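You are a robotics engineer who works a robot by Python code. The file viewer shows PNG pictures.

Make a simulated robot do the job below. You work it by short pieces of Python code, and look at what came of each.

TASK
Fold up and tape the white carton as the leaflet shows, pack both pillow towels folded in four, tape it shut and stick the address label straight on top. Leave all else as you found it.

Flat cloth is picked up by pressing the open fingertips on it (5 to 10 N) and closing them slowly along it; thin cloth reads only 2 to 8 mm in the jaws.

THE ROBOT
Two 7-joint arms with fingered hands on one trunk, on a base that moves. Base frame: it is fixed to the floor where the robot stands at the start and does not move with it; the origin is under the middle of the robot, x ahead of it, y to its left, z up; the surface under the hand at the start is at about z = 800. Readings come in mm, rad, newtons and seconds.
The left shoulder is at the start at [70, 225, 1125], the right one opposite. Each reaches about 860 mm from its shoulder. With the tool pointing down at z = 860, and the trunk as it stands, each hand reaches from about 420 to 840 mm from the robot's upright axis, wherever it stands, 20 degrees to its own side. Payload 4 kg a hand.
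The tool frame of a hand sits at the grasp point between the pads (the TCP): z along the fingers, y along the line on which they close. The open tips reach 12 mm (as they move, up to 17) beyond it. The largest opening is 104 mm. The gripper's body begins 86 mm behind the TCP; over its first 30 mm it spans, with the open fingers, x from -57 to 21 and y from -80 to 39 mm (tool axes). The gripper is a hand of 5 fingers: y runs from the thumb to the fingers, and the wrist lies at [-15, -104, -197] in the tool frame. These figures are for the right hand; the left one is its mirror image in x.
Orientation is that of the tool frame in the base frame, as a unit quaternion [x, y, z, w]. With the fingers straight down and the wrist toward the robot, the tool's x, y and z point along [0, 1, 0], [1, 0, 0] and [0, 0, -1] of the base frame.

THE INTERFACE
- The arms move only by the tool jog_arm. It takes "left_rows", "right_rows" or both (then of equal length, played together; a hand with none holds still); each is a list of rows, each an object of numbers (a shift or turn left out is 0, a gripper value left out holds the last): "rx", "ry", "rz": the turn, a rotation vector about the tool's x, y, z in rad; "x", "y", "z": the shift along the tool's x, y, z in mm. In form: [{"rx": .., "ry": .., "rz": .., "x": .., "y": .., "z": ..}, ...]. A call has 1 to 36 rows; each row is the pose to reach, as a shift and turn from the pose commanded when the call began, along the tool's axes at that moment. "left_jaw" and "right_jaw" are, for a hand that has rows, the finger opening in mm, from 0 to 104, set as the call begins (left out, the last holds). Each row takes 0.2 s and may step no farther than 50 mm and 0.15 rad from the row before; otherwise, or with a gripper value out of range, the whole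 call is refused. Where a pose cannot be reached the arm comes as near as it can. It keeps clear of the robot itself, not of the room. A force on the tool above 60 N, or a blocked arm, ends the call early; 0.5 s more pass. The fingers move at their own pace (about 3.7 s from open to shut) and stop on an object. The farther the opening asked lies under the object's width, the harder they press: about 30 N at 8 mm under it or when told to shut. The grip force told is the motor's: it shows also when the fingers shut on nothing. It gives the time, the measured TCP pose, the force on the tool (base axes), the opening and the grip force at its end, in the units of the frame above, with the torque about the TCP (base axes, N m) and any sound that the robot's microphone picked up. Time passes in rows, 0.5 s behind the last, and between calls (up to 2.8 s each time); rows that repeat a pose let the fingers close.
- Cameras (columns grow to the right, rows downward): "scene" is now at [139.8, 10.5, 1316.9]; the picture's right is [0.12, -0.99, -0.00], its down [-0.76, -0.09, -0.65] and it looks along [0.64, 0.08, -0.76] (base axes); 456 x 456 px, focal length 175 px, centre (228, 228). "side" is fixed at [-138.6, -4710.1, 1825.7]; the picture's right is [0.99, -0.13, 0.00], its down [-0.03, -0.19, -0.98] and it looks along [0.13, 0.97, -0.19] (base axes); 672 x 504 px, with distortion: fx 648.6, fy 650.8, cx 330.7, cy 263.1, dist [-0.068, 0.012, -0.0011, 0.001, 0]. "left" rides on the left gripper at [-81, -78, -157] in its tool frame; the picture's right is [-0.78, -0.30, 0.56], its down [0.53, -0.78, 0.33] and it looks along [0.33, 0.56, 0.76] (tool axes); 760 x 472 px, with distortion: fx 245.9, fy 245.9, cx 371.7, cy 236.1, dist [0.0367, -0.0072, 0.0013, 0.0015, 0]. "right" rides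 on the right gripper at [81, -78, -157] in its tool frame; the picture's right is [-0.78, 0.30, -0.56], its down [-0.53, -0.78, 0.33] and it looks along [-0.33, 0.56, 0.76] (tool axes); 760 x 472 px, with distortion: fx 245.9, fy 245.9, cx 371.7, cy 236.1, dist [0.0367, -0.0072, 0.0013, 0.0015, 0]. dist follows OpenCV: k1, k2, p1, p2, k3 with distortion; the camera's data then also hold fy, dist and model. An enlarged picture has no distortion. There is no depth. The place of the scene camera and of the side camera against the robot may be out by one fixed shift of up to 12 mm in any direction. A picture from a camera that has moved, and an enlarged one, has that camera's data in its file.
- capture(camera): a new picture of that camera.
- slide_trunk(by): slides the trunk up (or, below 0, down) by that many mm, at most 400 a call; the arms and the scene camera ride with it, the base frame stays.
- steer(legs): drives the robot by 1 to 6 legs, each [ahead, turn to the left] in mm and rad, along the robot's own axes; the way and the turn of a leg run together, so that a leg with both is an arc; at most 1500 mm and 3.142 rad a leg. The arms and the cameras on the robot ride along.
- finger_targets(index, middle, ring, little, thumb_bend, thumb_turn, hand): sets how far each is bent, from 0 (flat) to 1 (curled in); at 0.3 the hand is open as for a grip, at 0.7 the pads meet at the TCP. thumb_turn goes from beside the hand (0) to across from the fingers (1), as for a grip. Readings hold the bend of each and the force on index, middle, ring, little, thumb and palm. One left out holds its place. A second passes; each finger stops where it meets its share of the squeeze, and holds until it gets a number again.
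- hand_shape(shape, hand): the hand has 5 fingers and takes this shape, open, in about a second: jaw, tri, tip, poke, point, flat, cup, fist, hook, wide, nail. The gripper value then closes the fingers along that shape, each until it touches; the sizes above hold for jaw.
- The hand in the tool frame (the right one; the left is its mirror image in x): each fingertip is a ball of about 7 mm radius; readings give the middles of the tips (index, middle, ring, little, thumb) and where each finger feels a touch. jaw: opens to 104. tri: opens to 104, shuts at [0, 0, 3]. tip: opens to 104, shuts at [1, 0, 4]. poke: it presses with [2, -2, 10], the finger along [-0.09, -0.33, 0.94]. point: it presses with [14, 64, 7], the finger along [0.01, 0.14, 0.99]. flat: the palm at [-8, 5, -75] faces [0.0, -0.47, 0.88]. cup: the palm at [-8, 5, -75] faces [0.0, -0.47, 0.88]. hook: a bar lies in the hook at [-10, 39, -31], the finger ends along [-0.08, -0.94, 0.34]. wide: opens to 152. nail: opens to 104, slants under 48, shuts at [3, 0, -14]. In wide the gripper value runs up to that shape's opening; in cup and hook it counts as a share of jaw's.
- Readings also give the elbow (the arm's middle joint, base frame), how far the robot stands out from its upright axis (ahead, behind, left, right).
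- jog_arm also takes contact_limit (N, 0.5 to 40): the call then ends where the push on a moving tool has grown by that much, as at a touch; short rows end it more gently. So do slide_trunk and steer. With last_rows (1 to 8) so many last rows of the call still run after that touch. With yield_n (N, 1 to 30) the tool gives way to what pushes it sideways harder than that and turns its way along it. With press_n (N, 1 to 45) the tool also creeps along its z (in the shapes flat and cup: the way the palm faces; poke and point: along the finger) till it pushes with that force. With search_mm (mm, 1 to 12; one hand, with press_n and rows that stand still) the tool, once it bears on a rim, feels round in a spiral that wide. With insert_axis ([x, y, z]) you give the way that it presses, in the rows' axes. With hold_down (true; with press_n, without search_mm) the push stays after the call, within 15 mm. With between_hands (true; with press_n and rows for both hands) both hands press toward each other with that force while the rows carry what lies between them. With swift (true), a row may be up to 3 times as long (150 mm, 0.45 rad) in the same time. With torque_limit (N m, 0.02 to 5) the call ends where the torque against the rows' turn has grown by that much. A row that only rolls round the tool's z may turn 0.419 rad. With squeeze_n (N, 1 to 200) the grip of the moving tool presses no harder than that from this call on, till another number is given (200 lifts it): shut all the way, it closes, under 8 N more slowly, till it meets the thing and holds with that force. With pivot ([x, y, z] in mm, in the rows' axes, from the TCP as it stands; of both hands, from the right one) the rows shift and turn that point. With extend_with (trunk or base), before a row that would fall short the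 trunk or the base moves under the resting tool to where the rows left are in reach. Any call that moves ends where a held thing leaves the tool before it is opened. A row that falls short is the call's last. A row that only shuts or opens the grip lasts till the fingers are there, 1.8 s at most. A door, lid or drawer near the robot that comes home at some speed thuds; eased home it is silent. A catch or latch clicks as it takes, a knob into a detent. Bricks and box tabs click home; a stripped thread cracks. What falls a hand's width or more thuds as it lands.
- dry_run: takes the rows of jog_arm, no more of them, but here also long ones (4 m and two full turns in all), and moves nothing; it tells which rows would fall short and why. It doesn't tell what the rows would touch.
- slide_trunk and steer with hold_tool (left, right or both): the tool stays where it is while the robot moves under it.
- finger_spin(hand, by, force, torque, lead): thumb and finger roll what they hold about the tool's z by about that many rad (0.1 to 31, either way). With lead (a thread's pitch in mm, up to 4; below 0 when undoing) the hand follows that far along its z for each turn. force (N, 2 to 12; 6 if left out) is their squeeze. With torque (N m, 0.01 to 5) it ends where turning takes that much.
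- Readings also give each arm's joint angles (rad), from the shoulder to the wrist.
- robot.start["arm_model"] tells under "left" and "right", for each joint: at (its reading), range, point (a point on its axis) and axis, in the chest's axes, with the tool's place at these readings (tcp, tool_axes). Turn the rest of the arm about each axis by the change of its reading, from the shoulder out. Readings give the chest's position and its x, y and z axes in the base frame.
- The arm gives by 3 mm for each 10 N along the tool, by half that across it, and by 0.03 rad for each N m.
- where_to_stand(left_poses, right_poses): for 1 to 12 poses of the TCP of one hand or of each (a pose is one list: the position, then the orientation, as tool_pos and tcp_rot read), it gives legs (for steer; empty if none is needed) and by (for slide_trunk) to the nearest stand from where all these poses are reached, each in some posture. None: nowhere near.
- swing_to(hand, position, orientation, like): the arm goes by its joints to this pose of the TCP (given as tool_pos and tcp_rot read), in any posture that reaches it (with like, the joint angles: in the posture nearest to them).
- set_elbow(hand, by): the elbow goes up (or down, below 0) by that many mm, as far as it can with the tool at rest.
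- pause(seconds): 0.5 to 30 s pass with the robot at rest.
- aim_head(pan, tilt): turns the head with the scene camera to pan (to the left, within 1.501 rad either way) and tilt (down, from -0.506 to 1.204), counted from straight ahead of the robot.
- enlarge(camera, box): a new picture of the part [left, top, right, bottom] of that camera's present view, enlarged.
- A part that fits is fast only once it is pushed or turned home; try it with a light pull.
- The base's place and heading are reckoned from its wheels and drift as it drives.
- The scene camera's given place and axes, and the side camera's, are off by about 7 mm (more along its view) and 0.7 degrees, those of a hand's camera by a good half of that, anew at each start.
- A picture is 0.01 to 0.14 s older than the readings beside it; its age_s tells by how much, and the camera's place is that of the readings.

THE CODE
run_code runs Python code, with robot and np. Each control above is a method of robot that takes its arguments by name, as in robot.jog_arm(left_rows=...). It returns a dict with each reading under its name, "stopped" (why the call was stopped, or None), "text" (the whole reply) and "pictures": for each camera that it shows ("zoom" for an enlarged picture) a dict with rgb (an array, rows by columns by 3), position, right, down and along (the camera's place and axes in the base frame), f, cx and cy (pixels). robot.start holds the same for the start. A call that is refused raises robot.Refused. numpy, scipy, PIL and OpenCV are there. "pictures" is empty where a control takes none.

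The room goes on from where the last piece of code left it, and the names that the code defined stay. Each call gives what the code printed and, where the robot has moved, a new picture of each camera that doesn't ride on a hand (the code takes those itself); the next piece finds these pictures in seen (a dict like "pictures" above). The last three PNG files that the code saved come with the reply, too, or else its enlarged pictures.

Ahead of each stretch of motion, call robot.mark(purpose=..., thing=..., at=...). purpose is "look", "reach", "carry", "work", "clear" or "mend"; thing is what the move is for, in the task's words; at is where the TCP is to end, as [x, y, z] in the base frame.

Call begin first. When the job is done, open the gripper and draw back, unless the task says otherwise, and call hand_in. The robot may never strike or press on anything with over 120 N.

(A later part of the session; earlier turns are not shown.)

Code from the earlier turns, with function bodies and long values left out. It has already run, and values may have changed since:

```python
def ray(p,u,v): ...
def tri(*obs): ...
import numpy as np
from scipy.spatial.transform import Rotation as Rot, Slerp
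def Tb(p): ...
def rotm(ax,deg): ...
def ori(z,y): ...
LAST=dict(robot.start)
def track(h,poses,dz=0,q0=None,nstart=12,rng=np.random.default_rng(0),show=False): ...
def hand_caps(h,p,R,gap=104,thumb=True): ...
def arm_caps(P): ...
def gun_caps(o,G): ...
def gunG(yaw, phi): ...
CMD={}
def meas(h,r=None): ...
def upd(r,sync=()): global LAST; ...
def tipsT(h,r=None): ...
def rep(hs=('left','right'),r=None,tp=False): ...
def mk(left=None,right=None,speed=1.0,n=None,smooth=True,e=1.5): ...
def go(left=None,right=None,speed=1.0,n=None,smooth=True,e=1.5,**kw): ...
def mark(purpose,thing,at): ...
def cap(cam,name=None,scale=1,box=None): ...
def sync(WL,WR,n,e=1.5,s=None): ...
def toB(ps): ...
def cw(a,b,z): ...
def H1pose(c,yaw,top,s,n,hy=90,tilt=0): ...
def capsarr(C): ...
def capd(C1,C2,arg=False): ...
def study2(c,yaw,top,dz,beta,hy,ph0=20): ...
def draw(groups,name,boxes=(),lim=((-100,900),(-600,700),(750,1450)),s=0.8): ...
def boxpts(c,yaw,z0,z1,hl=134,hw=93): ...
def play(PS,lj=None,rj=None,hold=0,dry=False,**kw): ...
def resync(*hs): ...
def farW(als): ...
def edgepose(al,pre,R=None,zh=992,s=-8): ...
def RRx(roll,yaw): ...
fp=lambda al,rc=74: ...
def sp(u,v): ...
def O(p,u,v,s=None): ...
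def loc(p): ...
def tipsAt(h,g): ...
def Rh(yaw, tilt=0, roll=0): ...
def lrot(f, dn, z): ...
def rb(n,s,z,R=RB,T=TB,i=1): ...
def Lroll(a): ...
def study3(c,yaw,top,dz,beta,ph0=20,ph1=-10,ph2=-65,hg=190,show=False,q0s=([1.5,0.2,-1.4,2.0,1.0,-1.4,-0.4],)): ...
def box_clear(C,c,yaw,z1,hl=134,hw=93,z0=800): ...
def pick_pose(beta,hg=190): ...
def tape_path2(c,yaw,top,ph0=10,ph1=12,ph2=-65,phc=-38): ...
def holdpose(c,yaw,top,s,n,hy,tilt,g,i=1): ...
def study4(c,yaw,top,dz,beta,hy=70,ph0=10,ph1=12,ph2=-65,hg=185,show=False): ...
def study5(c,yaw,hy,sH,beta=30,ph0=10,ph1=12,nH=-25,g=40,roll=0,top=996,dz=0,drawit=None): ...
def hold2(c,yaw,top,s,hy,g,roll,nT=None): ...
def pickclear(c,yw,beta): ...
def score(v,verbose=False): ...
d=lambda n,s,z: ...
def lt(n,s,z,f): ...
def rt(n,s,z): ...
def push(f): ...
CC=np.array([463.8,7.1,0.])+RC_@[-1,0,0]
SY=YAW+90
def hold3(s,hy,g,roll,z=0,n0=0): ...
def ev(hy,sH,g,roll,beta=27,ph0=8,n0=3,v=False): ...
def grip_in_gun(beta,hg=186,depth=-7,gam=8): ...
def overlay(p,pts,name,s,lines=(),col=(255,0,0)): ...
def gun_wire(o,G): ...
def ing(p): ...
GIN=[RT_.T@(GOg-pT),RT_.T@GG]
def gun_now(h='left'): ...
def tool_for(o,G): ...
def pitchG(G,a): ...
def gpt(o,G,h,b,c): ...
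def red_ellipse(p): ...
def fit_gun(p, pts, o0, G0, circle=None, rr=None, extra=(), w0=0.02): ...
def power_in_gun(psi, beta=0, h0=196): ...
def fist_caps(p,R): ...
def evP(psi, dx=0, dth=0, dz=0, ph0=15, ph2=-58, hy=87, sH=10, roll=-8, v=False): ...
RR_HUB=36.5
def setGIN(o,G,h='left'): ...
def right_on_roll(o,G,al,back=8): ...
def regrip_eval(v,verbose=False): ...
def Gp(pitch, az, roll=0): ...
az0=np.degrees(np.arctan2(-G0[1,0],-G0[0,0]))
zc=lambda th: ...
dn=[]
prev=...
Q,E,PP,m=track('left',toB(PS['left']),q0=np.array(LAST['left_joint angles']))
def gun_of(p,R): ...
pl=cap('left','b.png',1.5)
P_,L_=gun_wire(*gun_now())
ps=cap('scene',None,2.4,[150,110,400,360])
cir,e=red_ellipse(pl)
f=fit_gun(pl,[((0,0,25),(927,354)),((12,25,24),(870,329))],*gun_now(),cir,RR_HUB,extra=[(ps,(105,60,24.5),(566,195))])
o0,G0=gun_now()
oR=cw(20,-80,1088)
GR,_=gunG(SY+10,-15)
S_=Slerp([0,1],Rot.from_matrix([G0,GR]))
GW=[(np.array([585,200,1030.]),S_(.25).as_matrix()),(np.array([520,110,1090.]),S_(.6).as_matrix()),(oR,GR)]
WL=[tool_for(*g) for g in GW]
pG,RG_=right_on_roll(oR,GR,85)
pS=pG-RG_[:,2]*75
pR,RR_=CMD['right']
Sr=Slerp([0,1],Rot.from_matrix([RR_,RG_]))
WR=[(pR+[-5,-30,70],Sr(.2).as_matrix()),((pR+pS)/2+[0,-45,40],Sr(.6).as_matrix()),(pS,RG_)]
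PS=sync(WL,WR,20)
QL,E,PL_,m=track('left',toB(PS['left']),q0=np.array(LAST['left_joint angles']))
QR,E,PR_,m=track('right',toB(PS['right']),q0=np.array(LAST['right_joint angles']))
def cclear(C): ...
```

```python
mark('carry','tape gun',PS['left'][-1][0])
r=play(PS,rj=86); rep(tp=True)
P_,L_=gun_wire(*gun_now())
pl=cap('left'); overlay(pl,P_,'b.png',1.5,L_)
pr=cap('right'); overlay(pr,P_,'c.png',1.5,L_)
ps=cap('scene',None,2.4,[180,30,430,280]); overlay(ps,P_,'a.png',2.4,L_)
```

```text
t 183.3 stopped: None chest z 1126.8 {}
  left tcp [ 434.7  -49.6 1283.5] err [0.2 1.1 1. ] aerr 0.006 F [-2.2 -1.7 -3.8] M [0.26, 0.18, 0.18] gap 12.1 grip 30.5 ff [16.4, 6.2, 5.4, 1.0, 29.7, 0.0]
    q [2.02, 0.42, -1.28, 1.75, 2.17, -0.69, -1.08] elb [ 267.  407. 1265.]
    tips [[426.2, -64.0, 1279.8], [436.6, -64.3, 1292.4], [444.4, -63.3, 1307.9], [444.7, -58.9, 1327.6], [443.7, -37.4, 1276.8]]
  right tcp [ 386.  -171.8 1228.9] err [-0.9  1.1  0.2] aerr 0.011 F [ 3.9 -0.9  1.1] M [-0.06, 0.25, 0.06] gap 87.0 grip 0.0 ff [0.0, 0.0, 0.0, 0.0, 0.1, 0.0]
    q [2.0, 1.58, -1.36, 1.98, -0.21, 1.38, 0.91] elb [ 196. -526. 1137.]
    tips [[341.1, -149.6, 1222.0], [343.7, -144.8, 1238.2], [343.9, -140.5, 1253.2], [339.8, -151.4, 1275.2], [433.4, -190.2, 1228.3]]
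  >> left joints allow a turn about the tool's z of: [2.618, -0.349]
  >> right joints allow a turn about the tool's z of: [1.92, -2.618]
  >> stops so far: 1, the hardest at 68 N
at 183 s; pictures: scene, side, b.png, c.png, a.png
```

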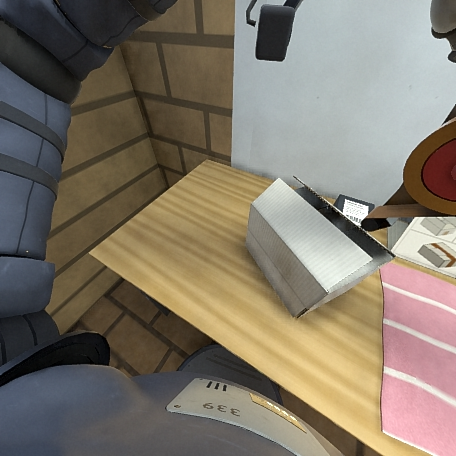

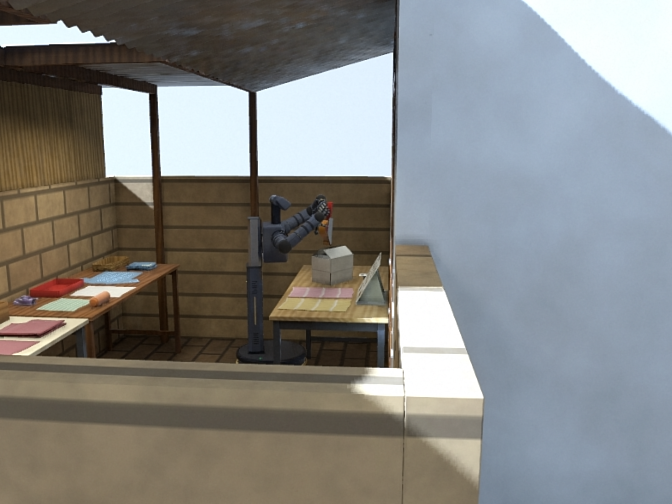

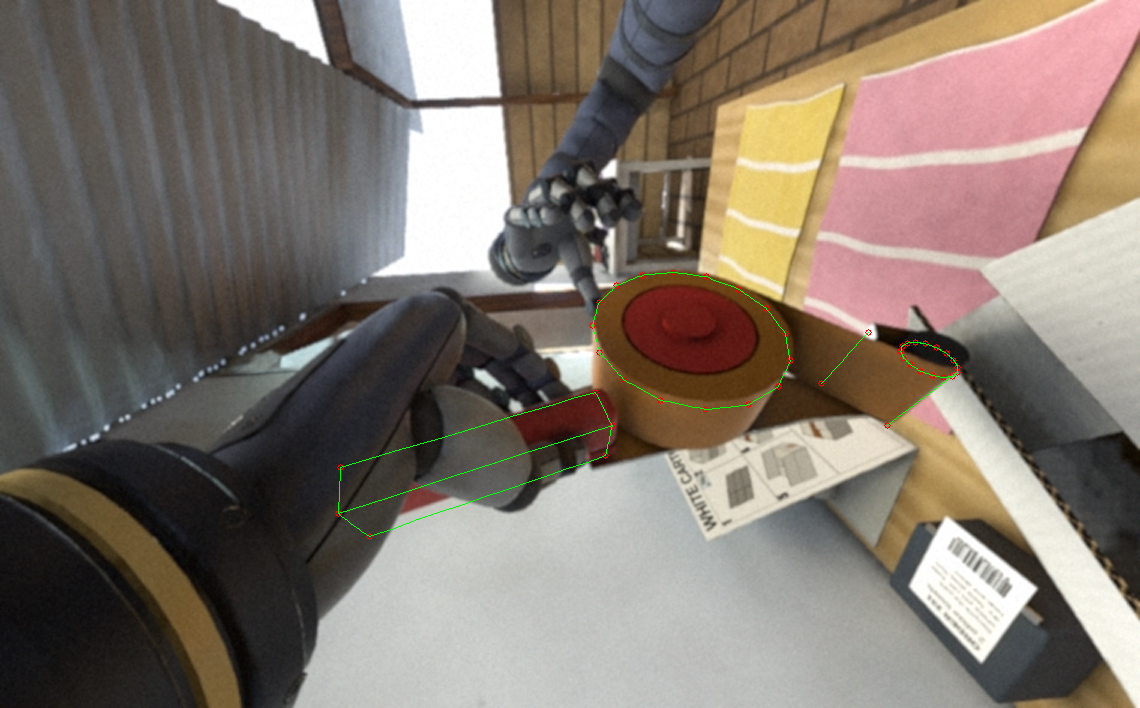

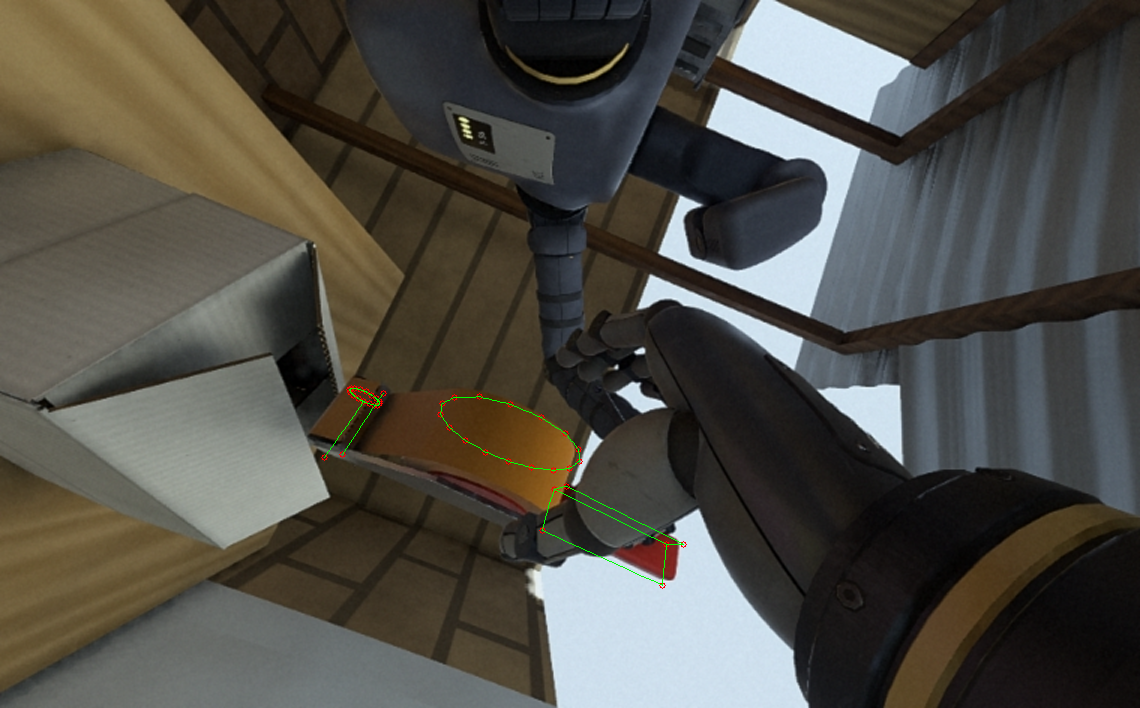

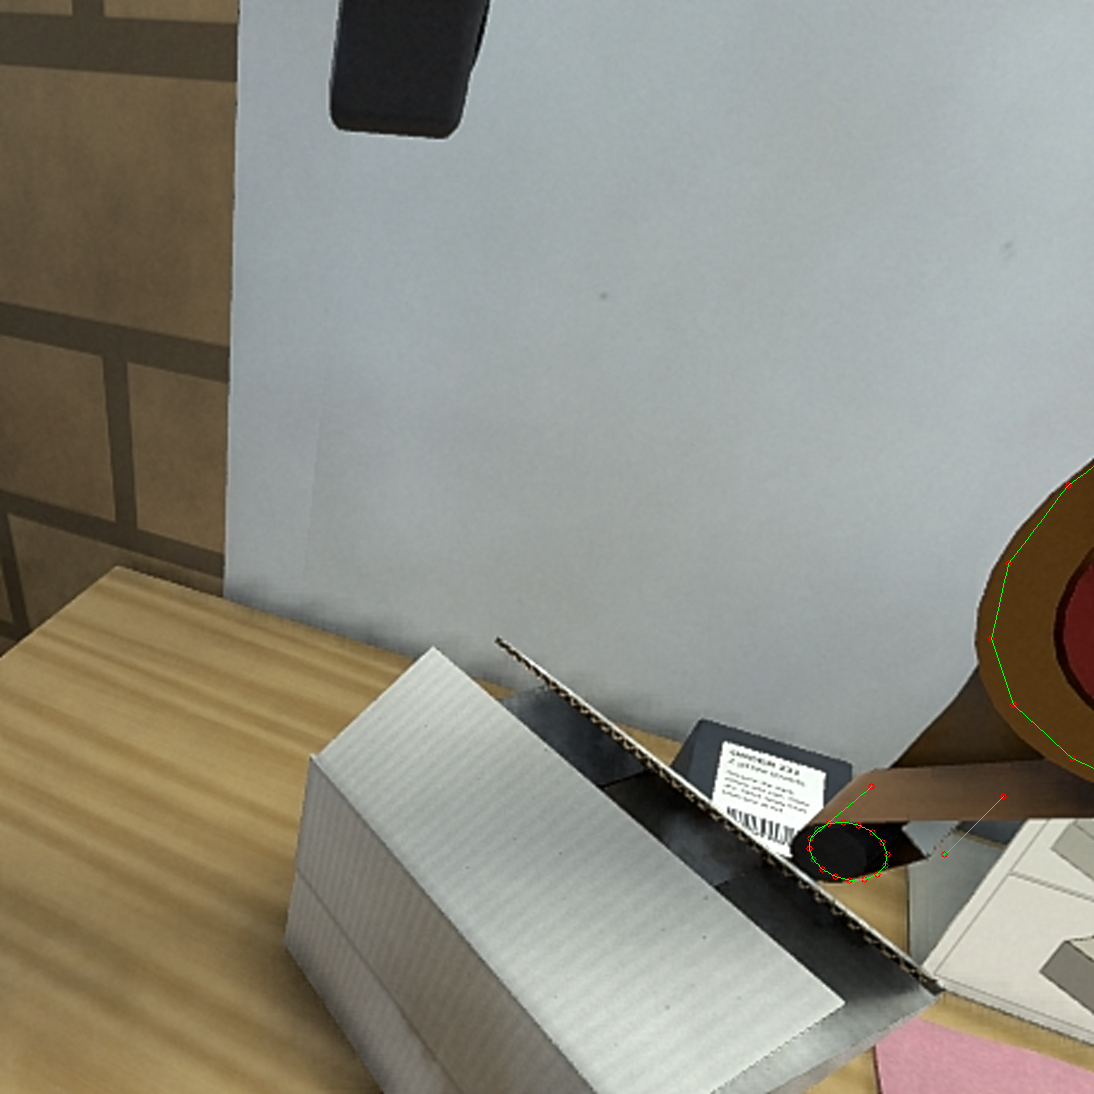

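```python
pz=cap('right','a.png',1.6,[190,235,480,415])
pq=cap('side','b.png',1.6,[305,195,365,255])
cir,e=red_ellipse(pl); print(e)
pl2=cap('left','c.png',1.6,[380,165,680,330])
```

```text
((459.2663879394531, 218.23507690429688), (55.77947998046875, 88.87751770019531), 101.99539184570312)
at 183 s; pictures: a.png, b.png, c.png
```

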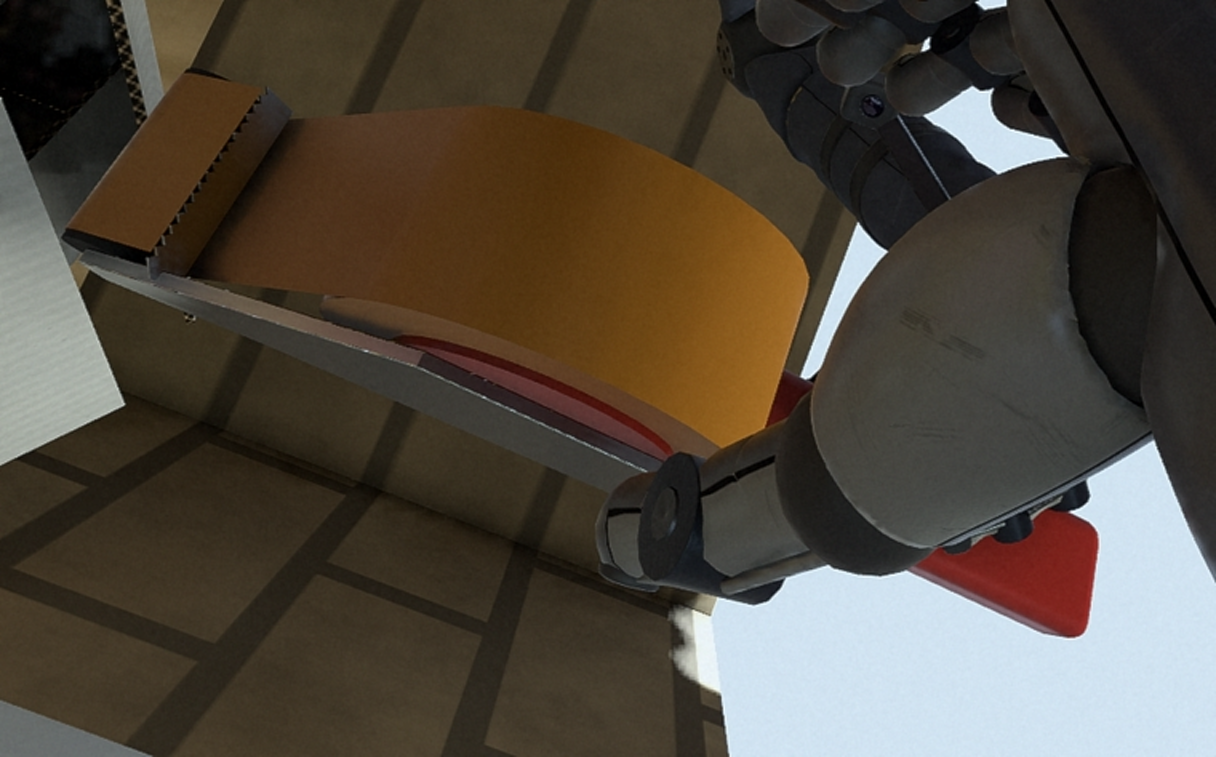

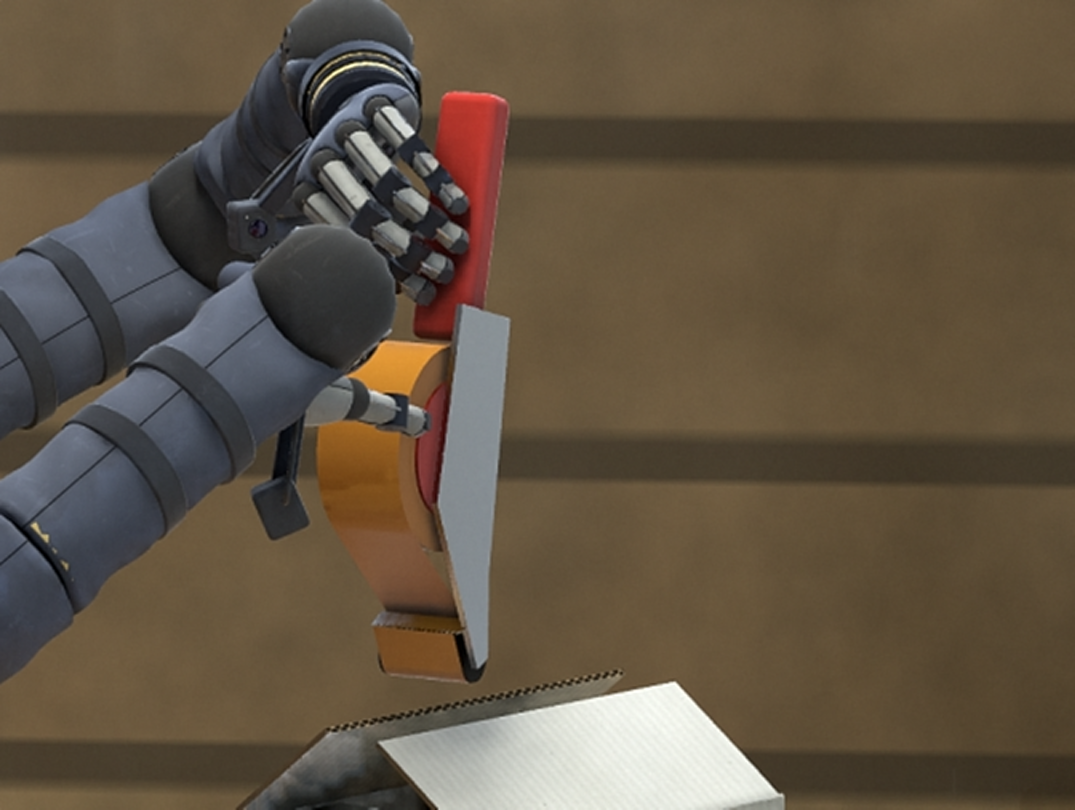

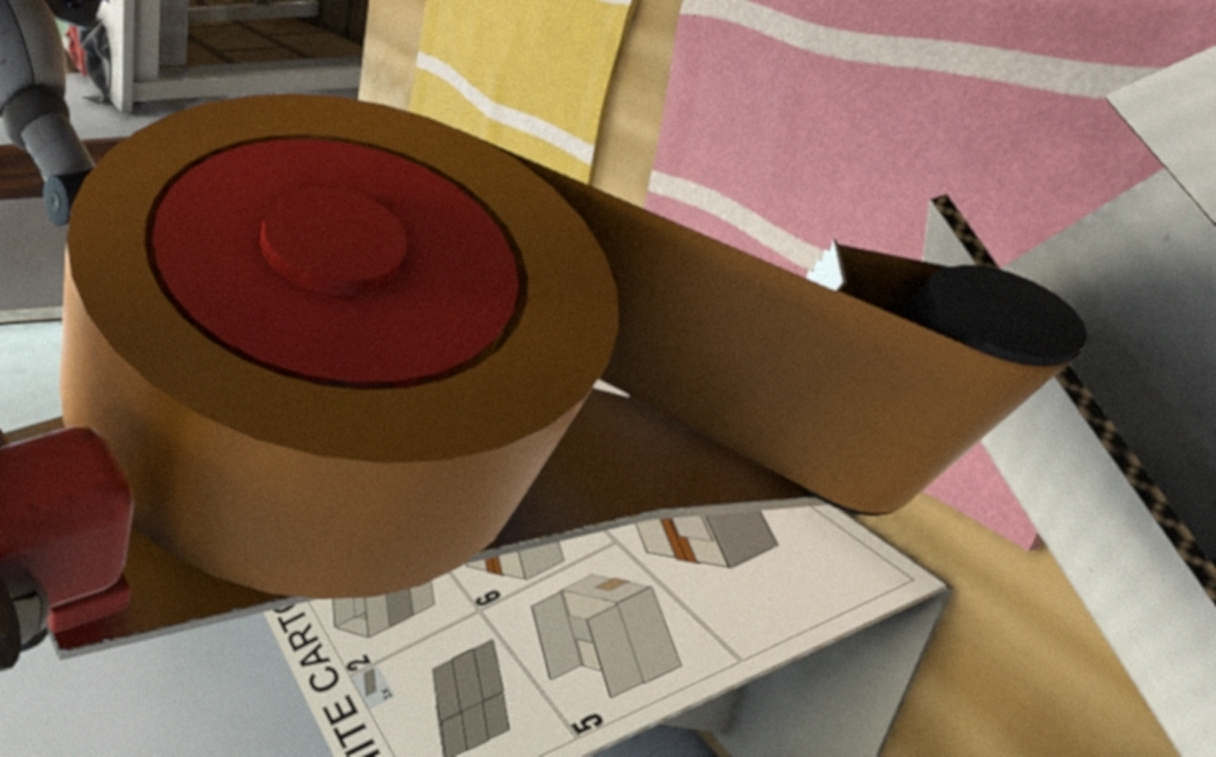

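```python
ex=[(pz,(12,25,24),(267,88)),(pz,(12,25,-24),(152,251))]
def O(p,u,v,s=None):
    s=s or p.get('S') or (2.4 if p['cam']=='scene' else 1.6 if p['cam']=='side' else 1.5)
    return (p,(u+.5)/s-.5,(v+.5)/s-.5)
pz['S']=1.6; pl2['S']=1.6
f=fit_gun(pl,[],*gun_now(),cir,RR_HUB,extra=ex+[(pl2,(0,0,26),(1003,315)),(pl2,(12,25,24),(835,241))]); print(f[2],f[3]); setGIN(f[0],f[1])
oG,GGn=gun_now()
def ingun(p,o=None,G=None):
    o,G=gun_now() if o is None else (o,G); l=G.T@(p-o); return np.array([-l[0],l[1],l[2]]).round(1)
def ongun(p,u,v,c):
    _,uu,vv=O(p,u,v); a,d_=ray(p,uu,vv); c0=oG+GGn[:,2]*c; return ingun(a+d_*((c0-a)@GGn[:,2])/(d_@GGn[:,2]))
print('side',[ongun(pq,*x,-29.5).tolist() for x in ((462,306),(510,318),(438,505),(470,655),(489,655),(492,540))])
print('left',[ongun(pl2,*x,-27).tolist() for x in ((57,652),(660,510),(820,497))])
print('corner',ingun(tri(O(pq,438,505),O(pz,420,365))[0]))
print('handle',ingun(tri(O(pq,505,100),O(pz,1088,632))[0]), [ongun(pq,*x,-16.5).tolist() for x in ((490,95),(508,102),(470,305))])
print([ingun(t).tolist() for t in tipsT('left')])
```

```text
[ 3.6  3.   2.7 -0.6 -5.4 -1.8] 2.5
side [[180.8, 69.1, -29.5], [181.9, 12.9, -29.5], [76.8, 63.5, -29.5], [3.7, 2.5, -29.5], [5.8, -19.3, -29.5], [65.6, -3.5, -29.5]]
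left [[180.9, 17.1, -27.0], [44.7, 4.4, -27.0], [10.5, -4.3, -27.0]]
corner [ 77.3  51.3 -23.2]
handle [296.6  25.6  -9.1] [[294.1, 47.1, -16.5], [293.7, 25.7, -16.5], [184.6, 35.2, -16.5]]
[[187.5, 43.9, 11.3], [201.0, 43.2, 2.1], [217.3, 43.1, -4.2], [237.3, 43.6, -1.9], [192.2, 12.8, 5.4]]
at 183 s; pictures: none, as the robot has not moved
```

```python
a_=np.radians(88); zz=GGn@np.array([np.cos(a_),-np.sin(a_),0]); RG_=ori(zz,GGn[:,2])
pG=gpt(oG,GGn,100,53,-2)-zz*3
print(pG.round(),[ingun(pG+RG_@t).tolist() for t in tipsAt('right',56)])
print(capd(hand_caps('right',pG,RG_,70),hand_caps('left',*meas('left'),15)))
mark('reach','tape gun: steady it for a firmer grip',pG)
r=go(right=[(pG,RG_)],n=6,rj=76)
r=play({'right':[CMD['right']]},rj=40,hold=2); rep(tp=True)
print([ingun(t).tolist() for t in tipsT('right')])
P_,L_=gun_wire(*gun_now())
pl=cap('left'); overlay(pl,P_,'b.png',1.5,L_)
pr=cap('right'); overlay(pr,P_,'c.png',1.5,L_)
pq=cap('side','a.png',1.6,[305,195,365,255])
```

```text
[ 423.  -98. 1197.] [[94.0, 52.4, 33.0], [111.0, 51.6, 33.0], [127.6, 54.6, 33.6], [143.5, 67.7, 35.3], [100.0, 53.0, -37.6]]
40.6309176233395
t 186.6 stopped: None chest z 1125.9 {}
  left tcp [ 434.7  -49.8 1283.3] err [0.1 0.9 0.8] aerr 0.005 F [-2.4 -2.8 -2.3] M [0.41, 0.12, 0.31] gap 12.2 grip 30.4 ff [15.5, 6.5, 5.1, 1.0, 28.5, 0.0]
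    q [2.02, 0.42, -1.27, 1.75, 2.17, -0.69, -1.08] elb [ 267.  407. 1264.]
    tips [[427.6, -64.1, 1281.2], [436.6, -64.5, 1292.2], [444.5, -63.4, 1307.8], [444.8, -58.8, 1327.4], [444.1, -37.8, 1277.6]]
  right tcp [ 422.7  -97.4 1197.1] err [-0.2  0.3 -0.2] aerr 0.009 F [ 3.3 -1.4  1.4] M [-0.18, 0.17, 0.3] gap 46.5 grip 26.1 ff [14.2, 9.6, 3.8, 0.1, 26.6, 0.1]
    q [1.99, 1.44, -1.56, 2.02, -0.18, 1.13, 0.7] elb [ 239. -512. 1152.]
    tips [[391.3, -81.3, 1191.5], [393.9, -77.7, 1207.9], [397.7, -78.8, 1225.6], [388.2, -82.3, 1242.8], [454.9, -108.5, 1195.0]]
  >> right joints allow a turn about the tool's z of: [1.745, -2.443]
  >> stops so far: 1, the hardest at 68 N
[[93.9, 50.6, 33.3], [110.9, 50.3, 33.0], [128.4, 54.3, 29.8], [143.1, 65.0, 37.8], [99.9, 52.6, -35.6]]
at 187 s; pictures: scene, side, b.png, c.png, a.png
```

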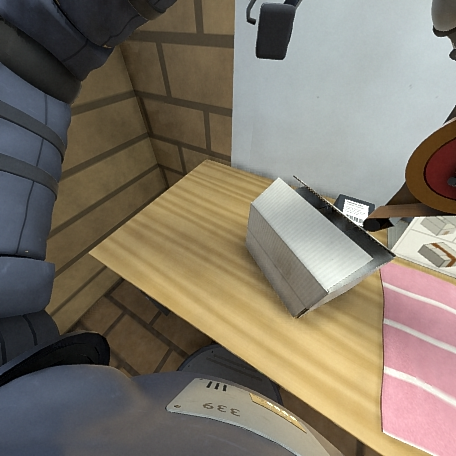

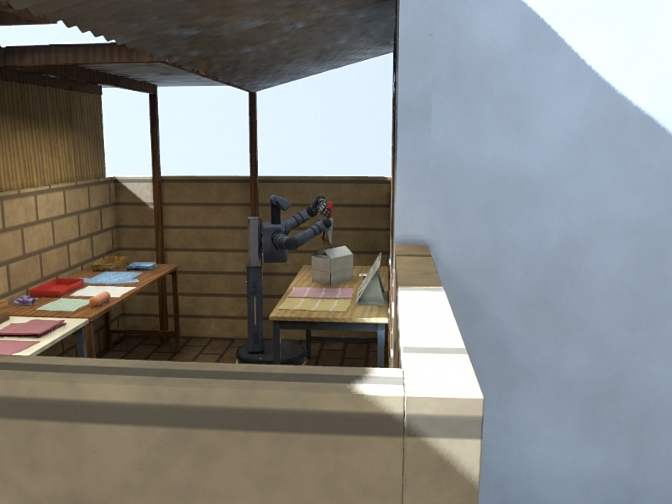

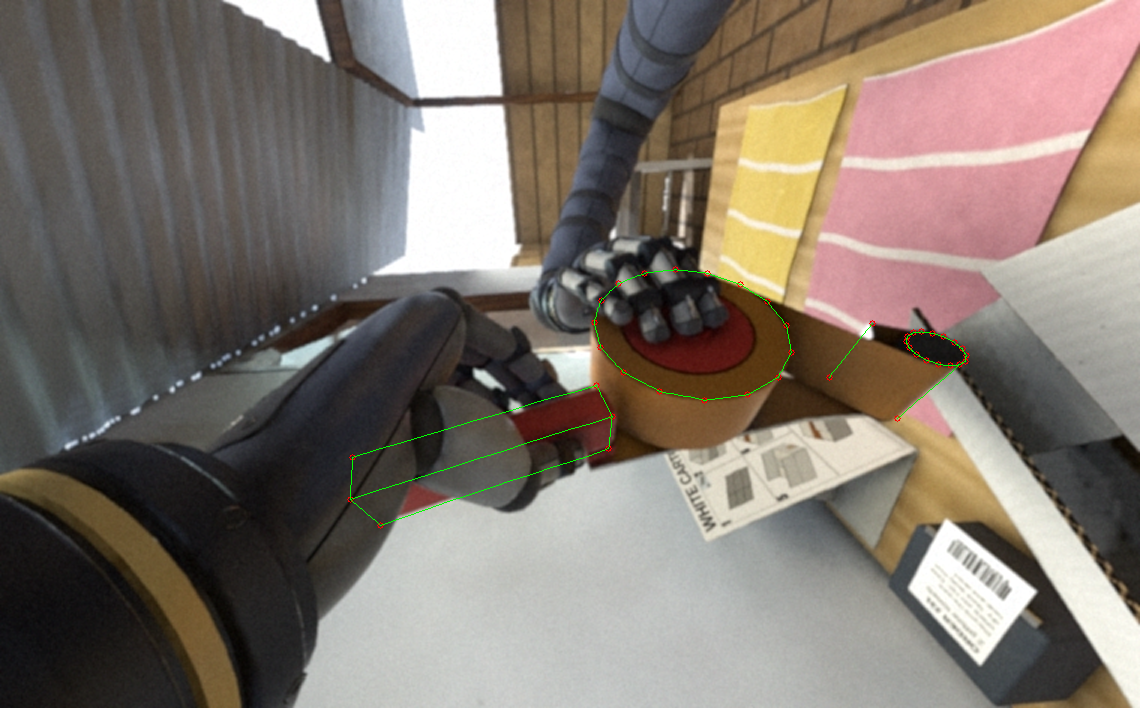

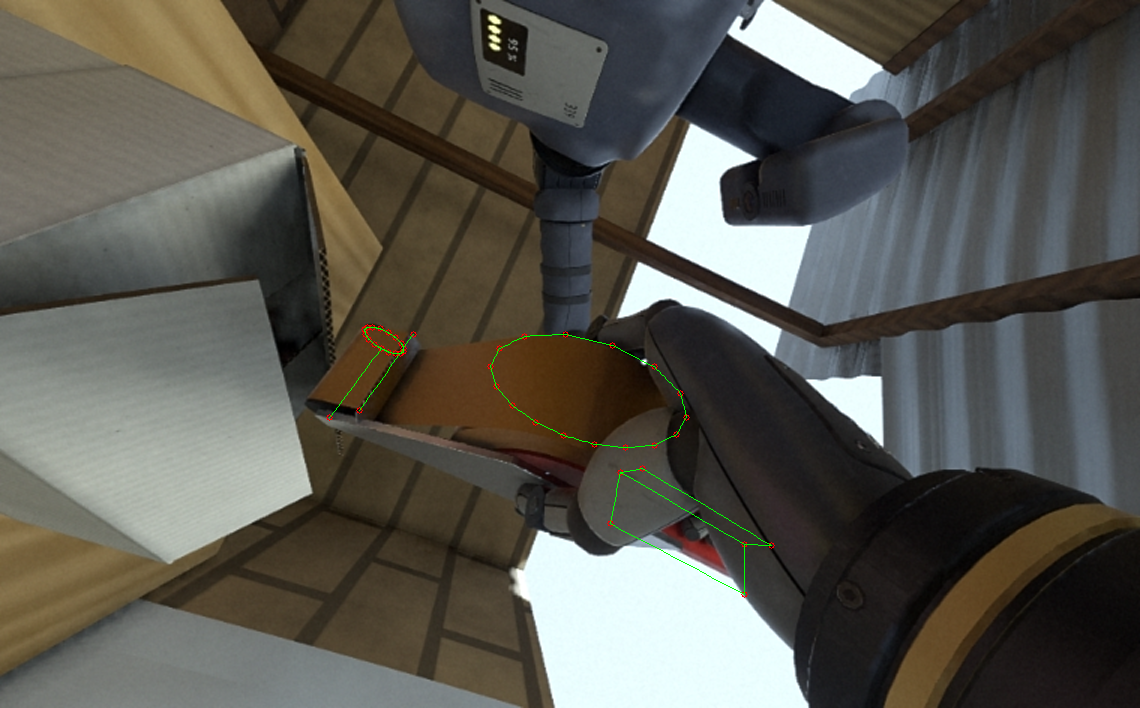

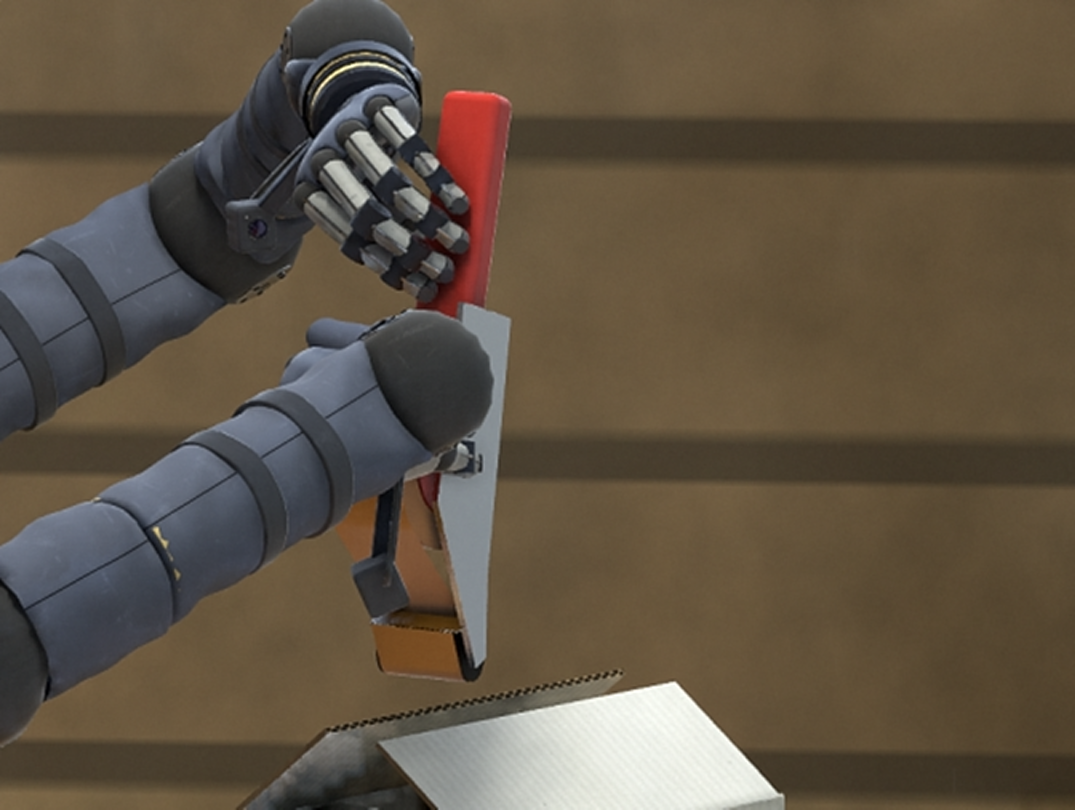

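```python
def power_pose(o,G,psi=15,beta=2,h0=205,y=2,z=-48):
    R=Rot.from_euler('x',psi,degrees=True).as_matrix()@ori([0,0,-1],[0,1,0])
    R=Rot.from_rotvec(np.radians(beta)*np.array([0,1,0.])).as_matrix()@R
    R=G@R; return gpt(o,G,h0,30,0)-R@[0,y,z],R
pw=power_pose(oG,GGn); print((GGn.T@pw[1]).round(2))
pL,RL_=CMD['left']; Sl=Slerp([0,1],Rot.from_matrix([RL_,pw[1]]))
mid=(gpt(oG,GGn,200,30,0)-Sl(.6).as_matrix()@[0,0,-18],Sl(.6).as_matrix())
PS=mk(left=[mid,pw],n=8); PS={'left':[CMD['left']]*3+PS['left']}
Q,E,PP,m=track('left',toB(PS['left']),q0=np.array(LAST['left_joint angles'])); print(Q[-1].round(2).tolist(),E.max().round(1),round(m,2))
print([round(capd(hand_caps('left',*x,62),hand_caps('right',*meas('right'),55))) for x in PS['left']])
print([ingun(pw[0]+pw[1]@t,oG,GGn).tolist() for t in tipsAt('left',62)])
r=play({'left':PS['left'],'right':[CMD['right']]*len(PS['left'])},lj=62,rj=30); rep(tp=True)
P_,L_=gun_wire(oG,GGn)
pl=cap('left'); overlay(pl,P_,'b.png',1.5,L_)
pr=cap('right'); overlay(pr,P_,'c.png',1.5,L_)
pq=cap('side','a.png',1.6,[305,195,365,255])
```

```text
[[-1.   0.  -0. ]
 [ 0.   1.   0.3]
 [ 0.   0.3 -1. ]]
[1.52, 0.3, -1.02, 1.87, 1.43, -0.35, -1.2] 0.0 0.61
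[32, 32, 32, 32, 32, 34, 34, 33, 34, 34, 33]
[[200.4, 78.2, -40.9], [217.4, 78.2, -40.5], [233.8, 77.9, -36.3], [248.8, 75.3, -21.6], [207.1, 4.0, -59.7]]
t 191.2 stopped: None chest z 1126.4 {}
  left tcp [ 484.2  -78.  1296. ] err [0.9 1.8 0.6] aerr 0.007 F [-3.  -3.2  2.8] M [0.25, 0.65, 0.38] gap 61.6 grip 0.0 ff [0.0, 0.0, 0.0, 0.0, 0.0, 0.0]
    q [1.97, 0.43, -1.56, 1.87, 1.66, 0.13, -1.1] elb [ 274.  411. 1247.]
    tips [[463.5, -111.0, 1299.2], [466.9, -107.2, 1316.0], [464.1, -101.3, 1331.2], [454.1, -91.3, 1346.4], [510.1, -49.9, 1287.3]]
  right tcp [ 422.4  -97.1 1197.1] err [-0.5  0.7 -0.2] aerr 0.010 F [ 3.1 -2.2  0.6] M [-0.09, 0.19, 0.14] gap 45.6 grip 30.1 ff [14.8, 10.1, 4.8, 0.0, 29.9, 0.1]
    q [1.99, 1.44, -1.56, 2.02, -0.18, 1.13, 0.7] elb [ 239. -512. 1152.]
    tips [[391.7, -81.4, 1190.6], [394.3, -78.4, 1206.6], [397.3, -79.0, 1224.2], [388.7, -82.4, 1242.5], [454.6, -108.2, 1194.9]]
  >> left joints allow a turn about the tool's z of: [1.396, -2.793]
  >> right joints allow a turn about the tool's z of: [1.745, -2.443]
  >> stops so far: 1, the hardest at 68 N
at 191 s; pictures: scene, side, b.png, c.png, a.png
```

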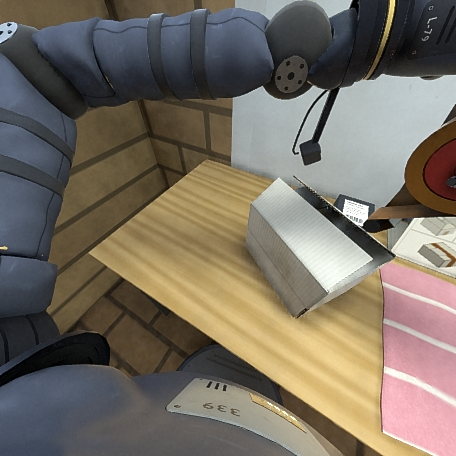

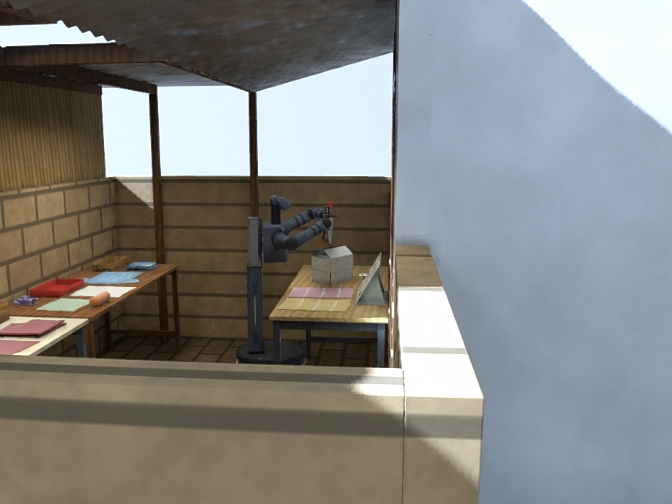

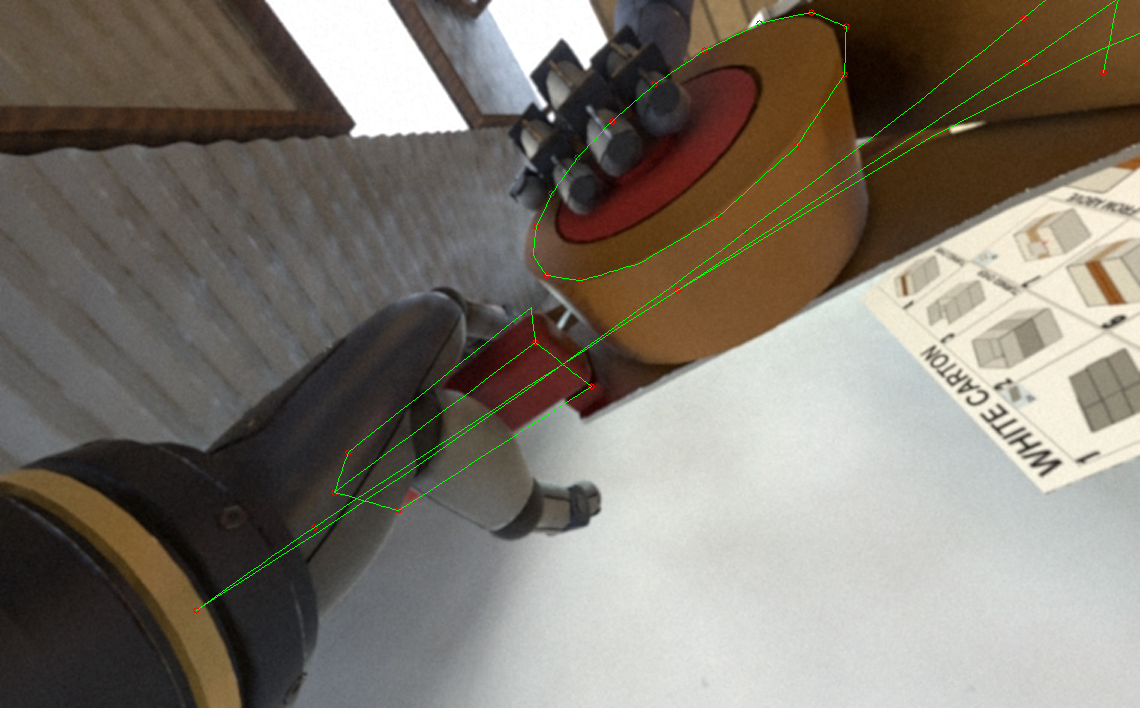

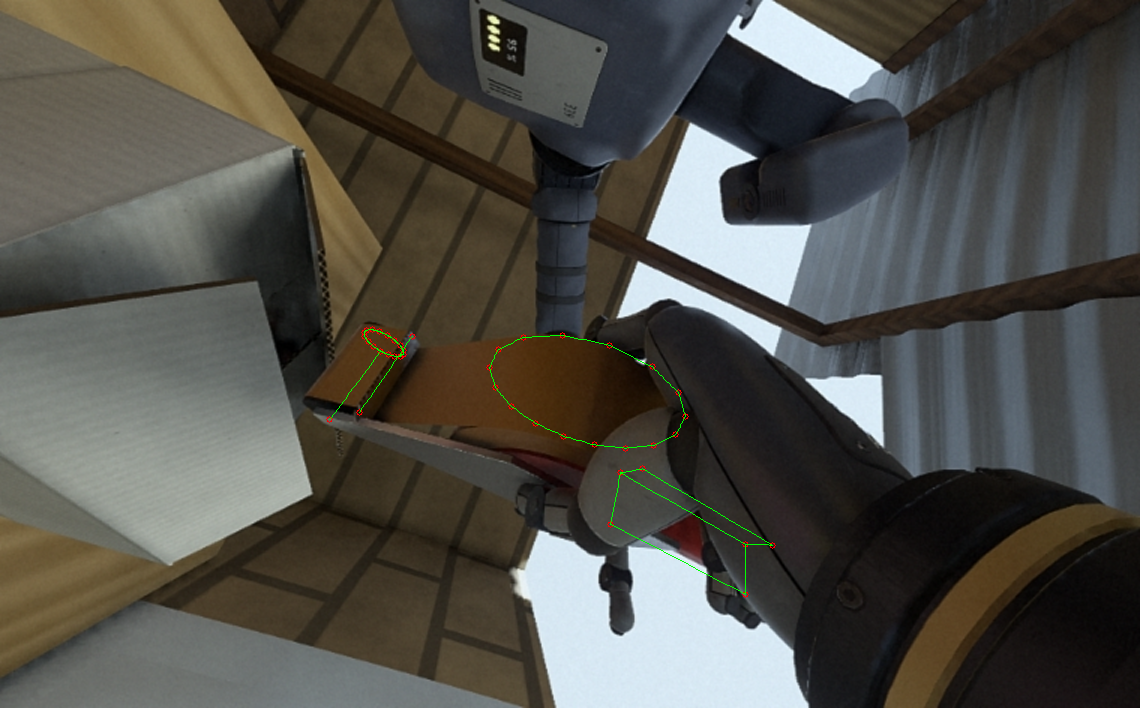

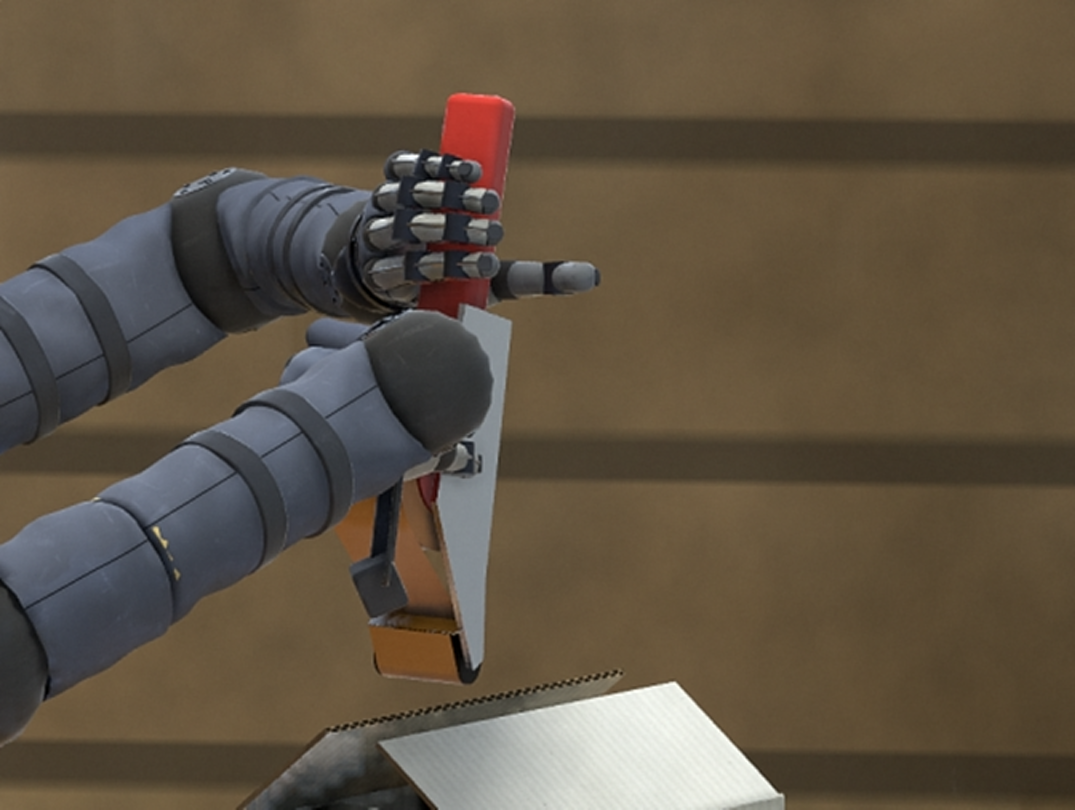

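```python
mark('reach','tape gun handle',CMD['left'][0])
r=upd(robot.finger_targets(index=1,middle=1,ring=1,little=1,hand='left')); rep()
for k in ('left_bend','left_fingertips','left_touch','left_shape'): print(k,LAST[k])
pl=cap('left','b.png',1.5)
pr=cap('right','c.png',1.5)
pq=cap('side','a.png',1.6,[305,195,365,255])
```

```text
t 192.5 stopped: None chest z 1126.4 {}
  left tcp [ 483.5  -78.  1295.8] err [0.2 1.8 0.4] aerr 0.003 F [-3.7 -3.9  2.4] M [0.15, 0.64, 0.53] gap 16.4 grip 0.2 ff [0.0, 0.0, 0.0, 0.5, 0.1, 0.0]
    q [1.97, 0.43, -1.56, 1.87, 1.66, 0.13, -1.1] elb [ 274.  411. 1247.]
  right tcp [ 422.3  -97.1 1196.9] err [-0.6  0.7 -0.4] aerr 0.012 F [ 3.1 -1.8  0.2] M [-0.16, 0.21, 0.17] gap 45.6 grip 29.5 ff [15.1, 10.0, 4.7, 0.0, 29.7, 0.0]
    q [1.99, 1.44, -1.56, 2.02, -0.18, 1.13, 0.7] elb [ 239. -512. 1152.]
  >> stops so far: 1, the hardest at 68 N
left_bend [0.81, 0.81, 0.8, 0.78, 0.55, 1.0]
left_fingertips [[-4.1, -13.1, -14.8], [9.5, -10.2, -19.5], [24.2, -10.9, -20.5], [36.6, -9.0, -20.6], [0.3, -39.1, 3.2]]
left_touch [None, None, None, [41.2, -1.9, -32.4], None]
left_shape fingers
at 192 s; pictures: scene, side, b.png, c.png, a.png
```

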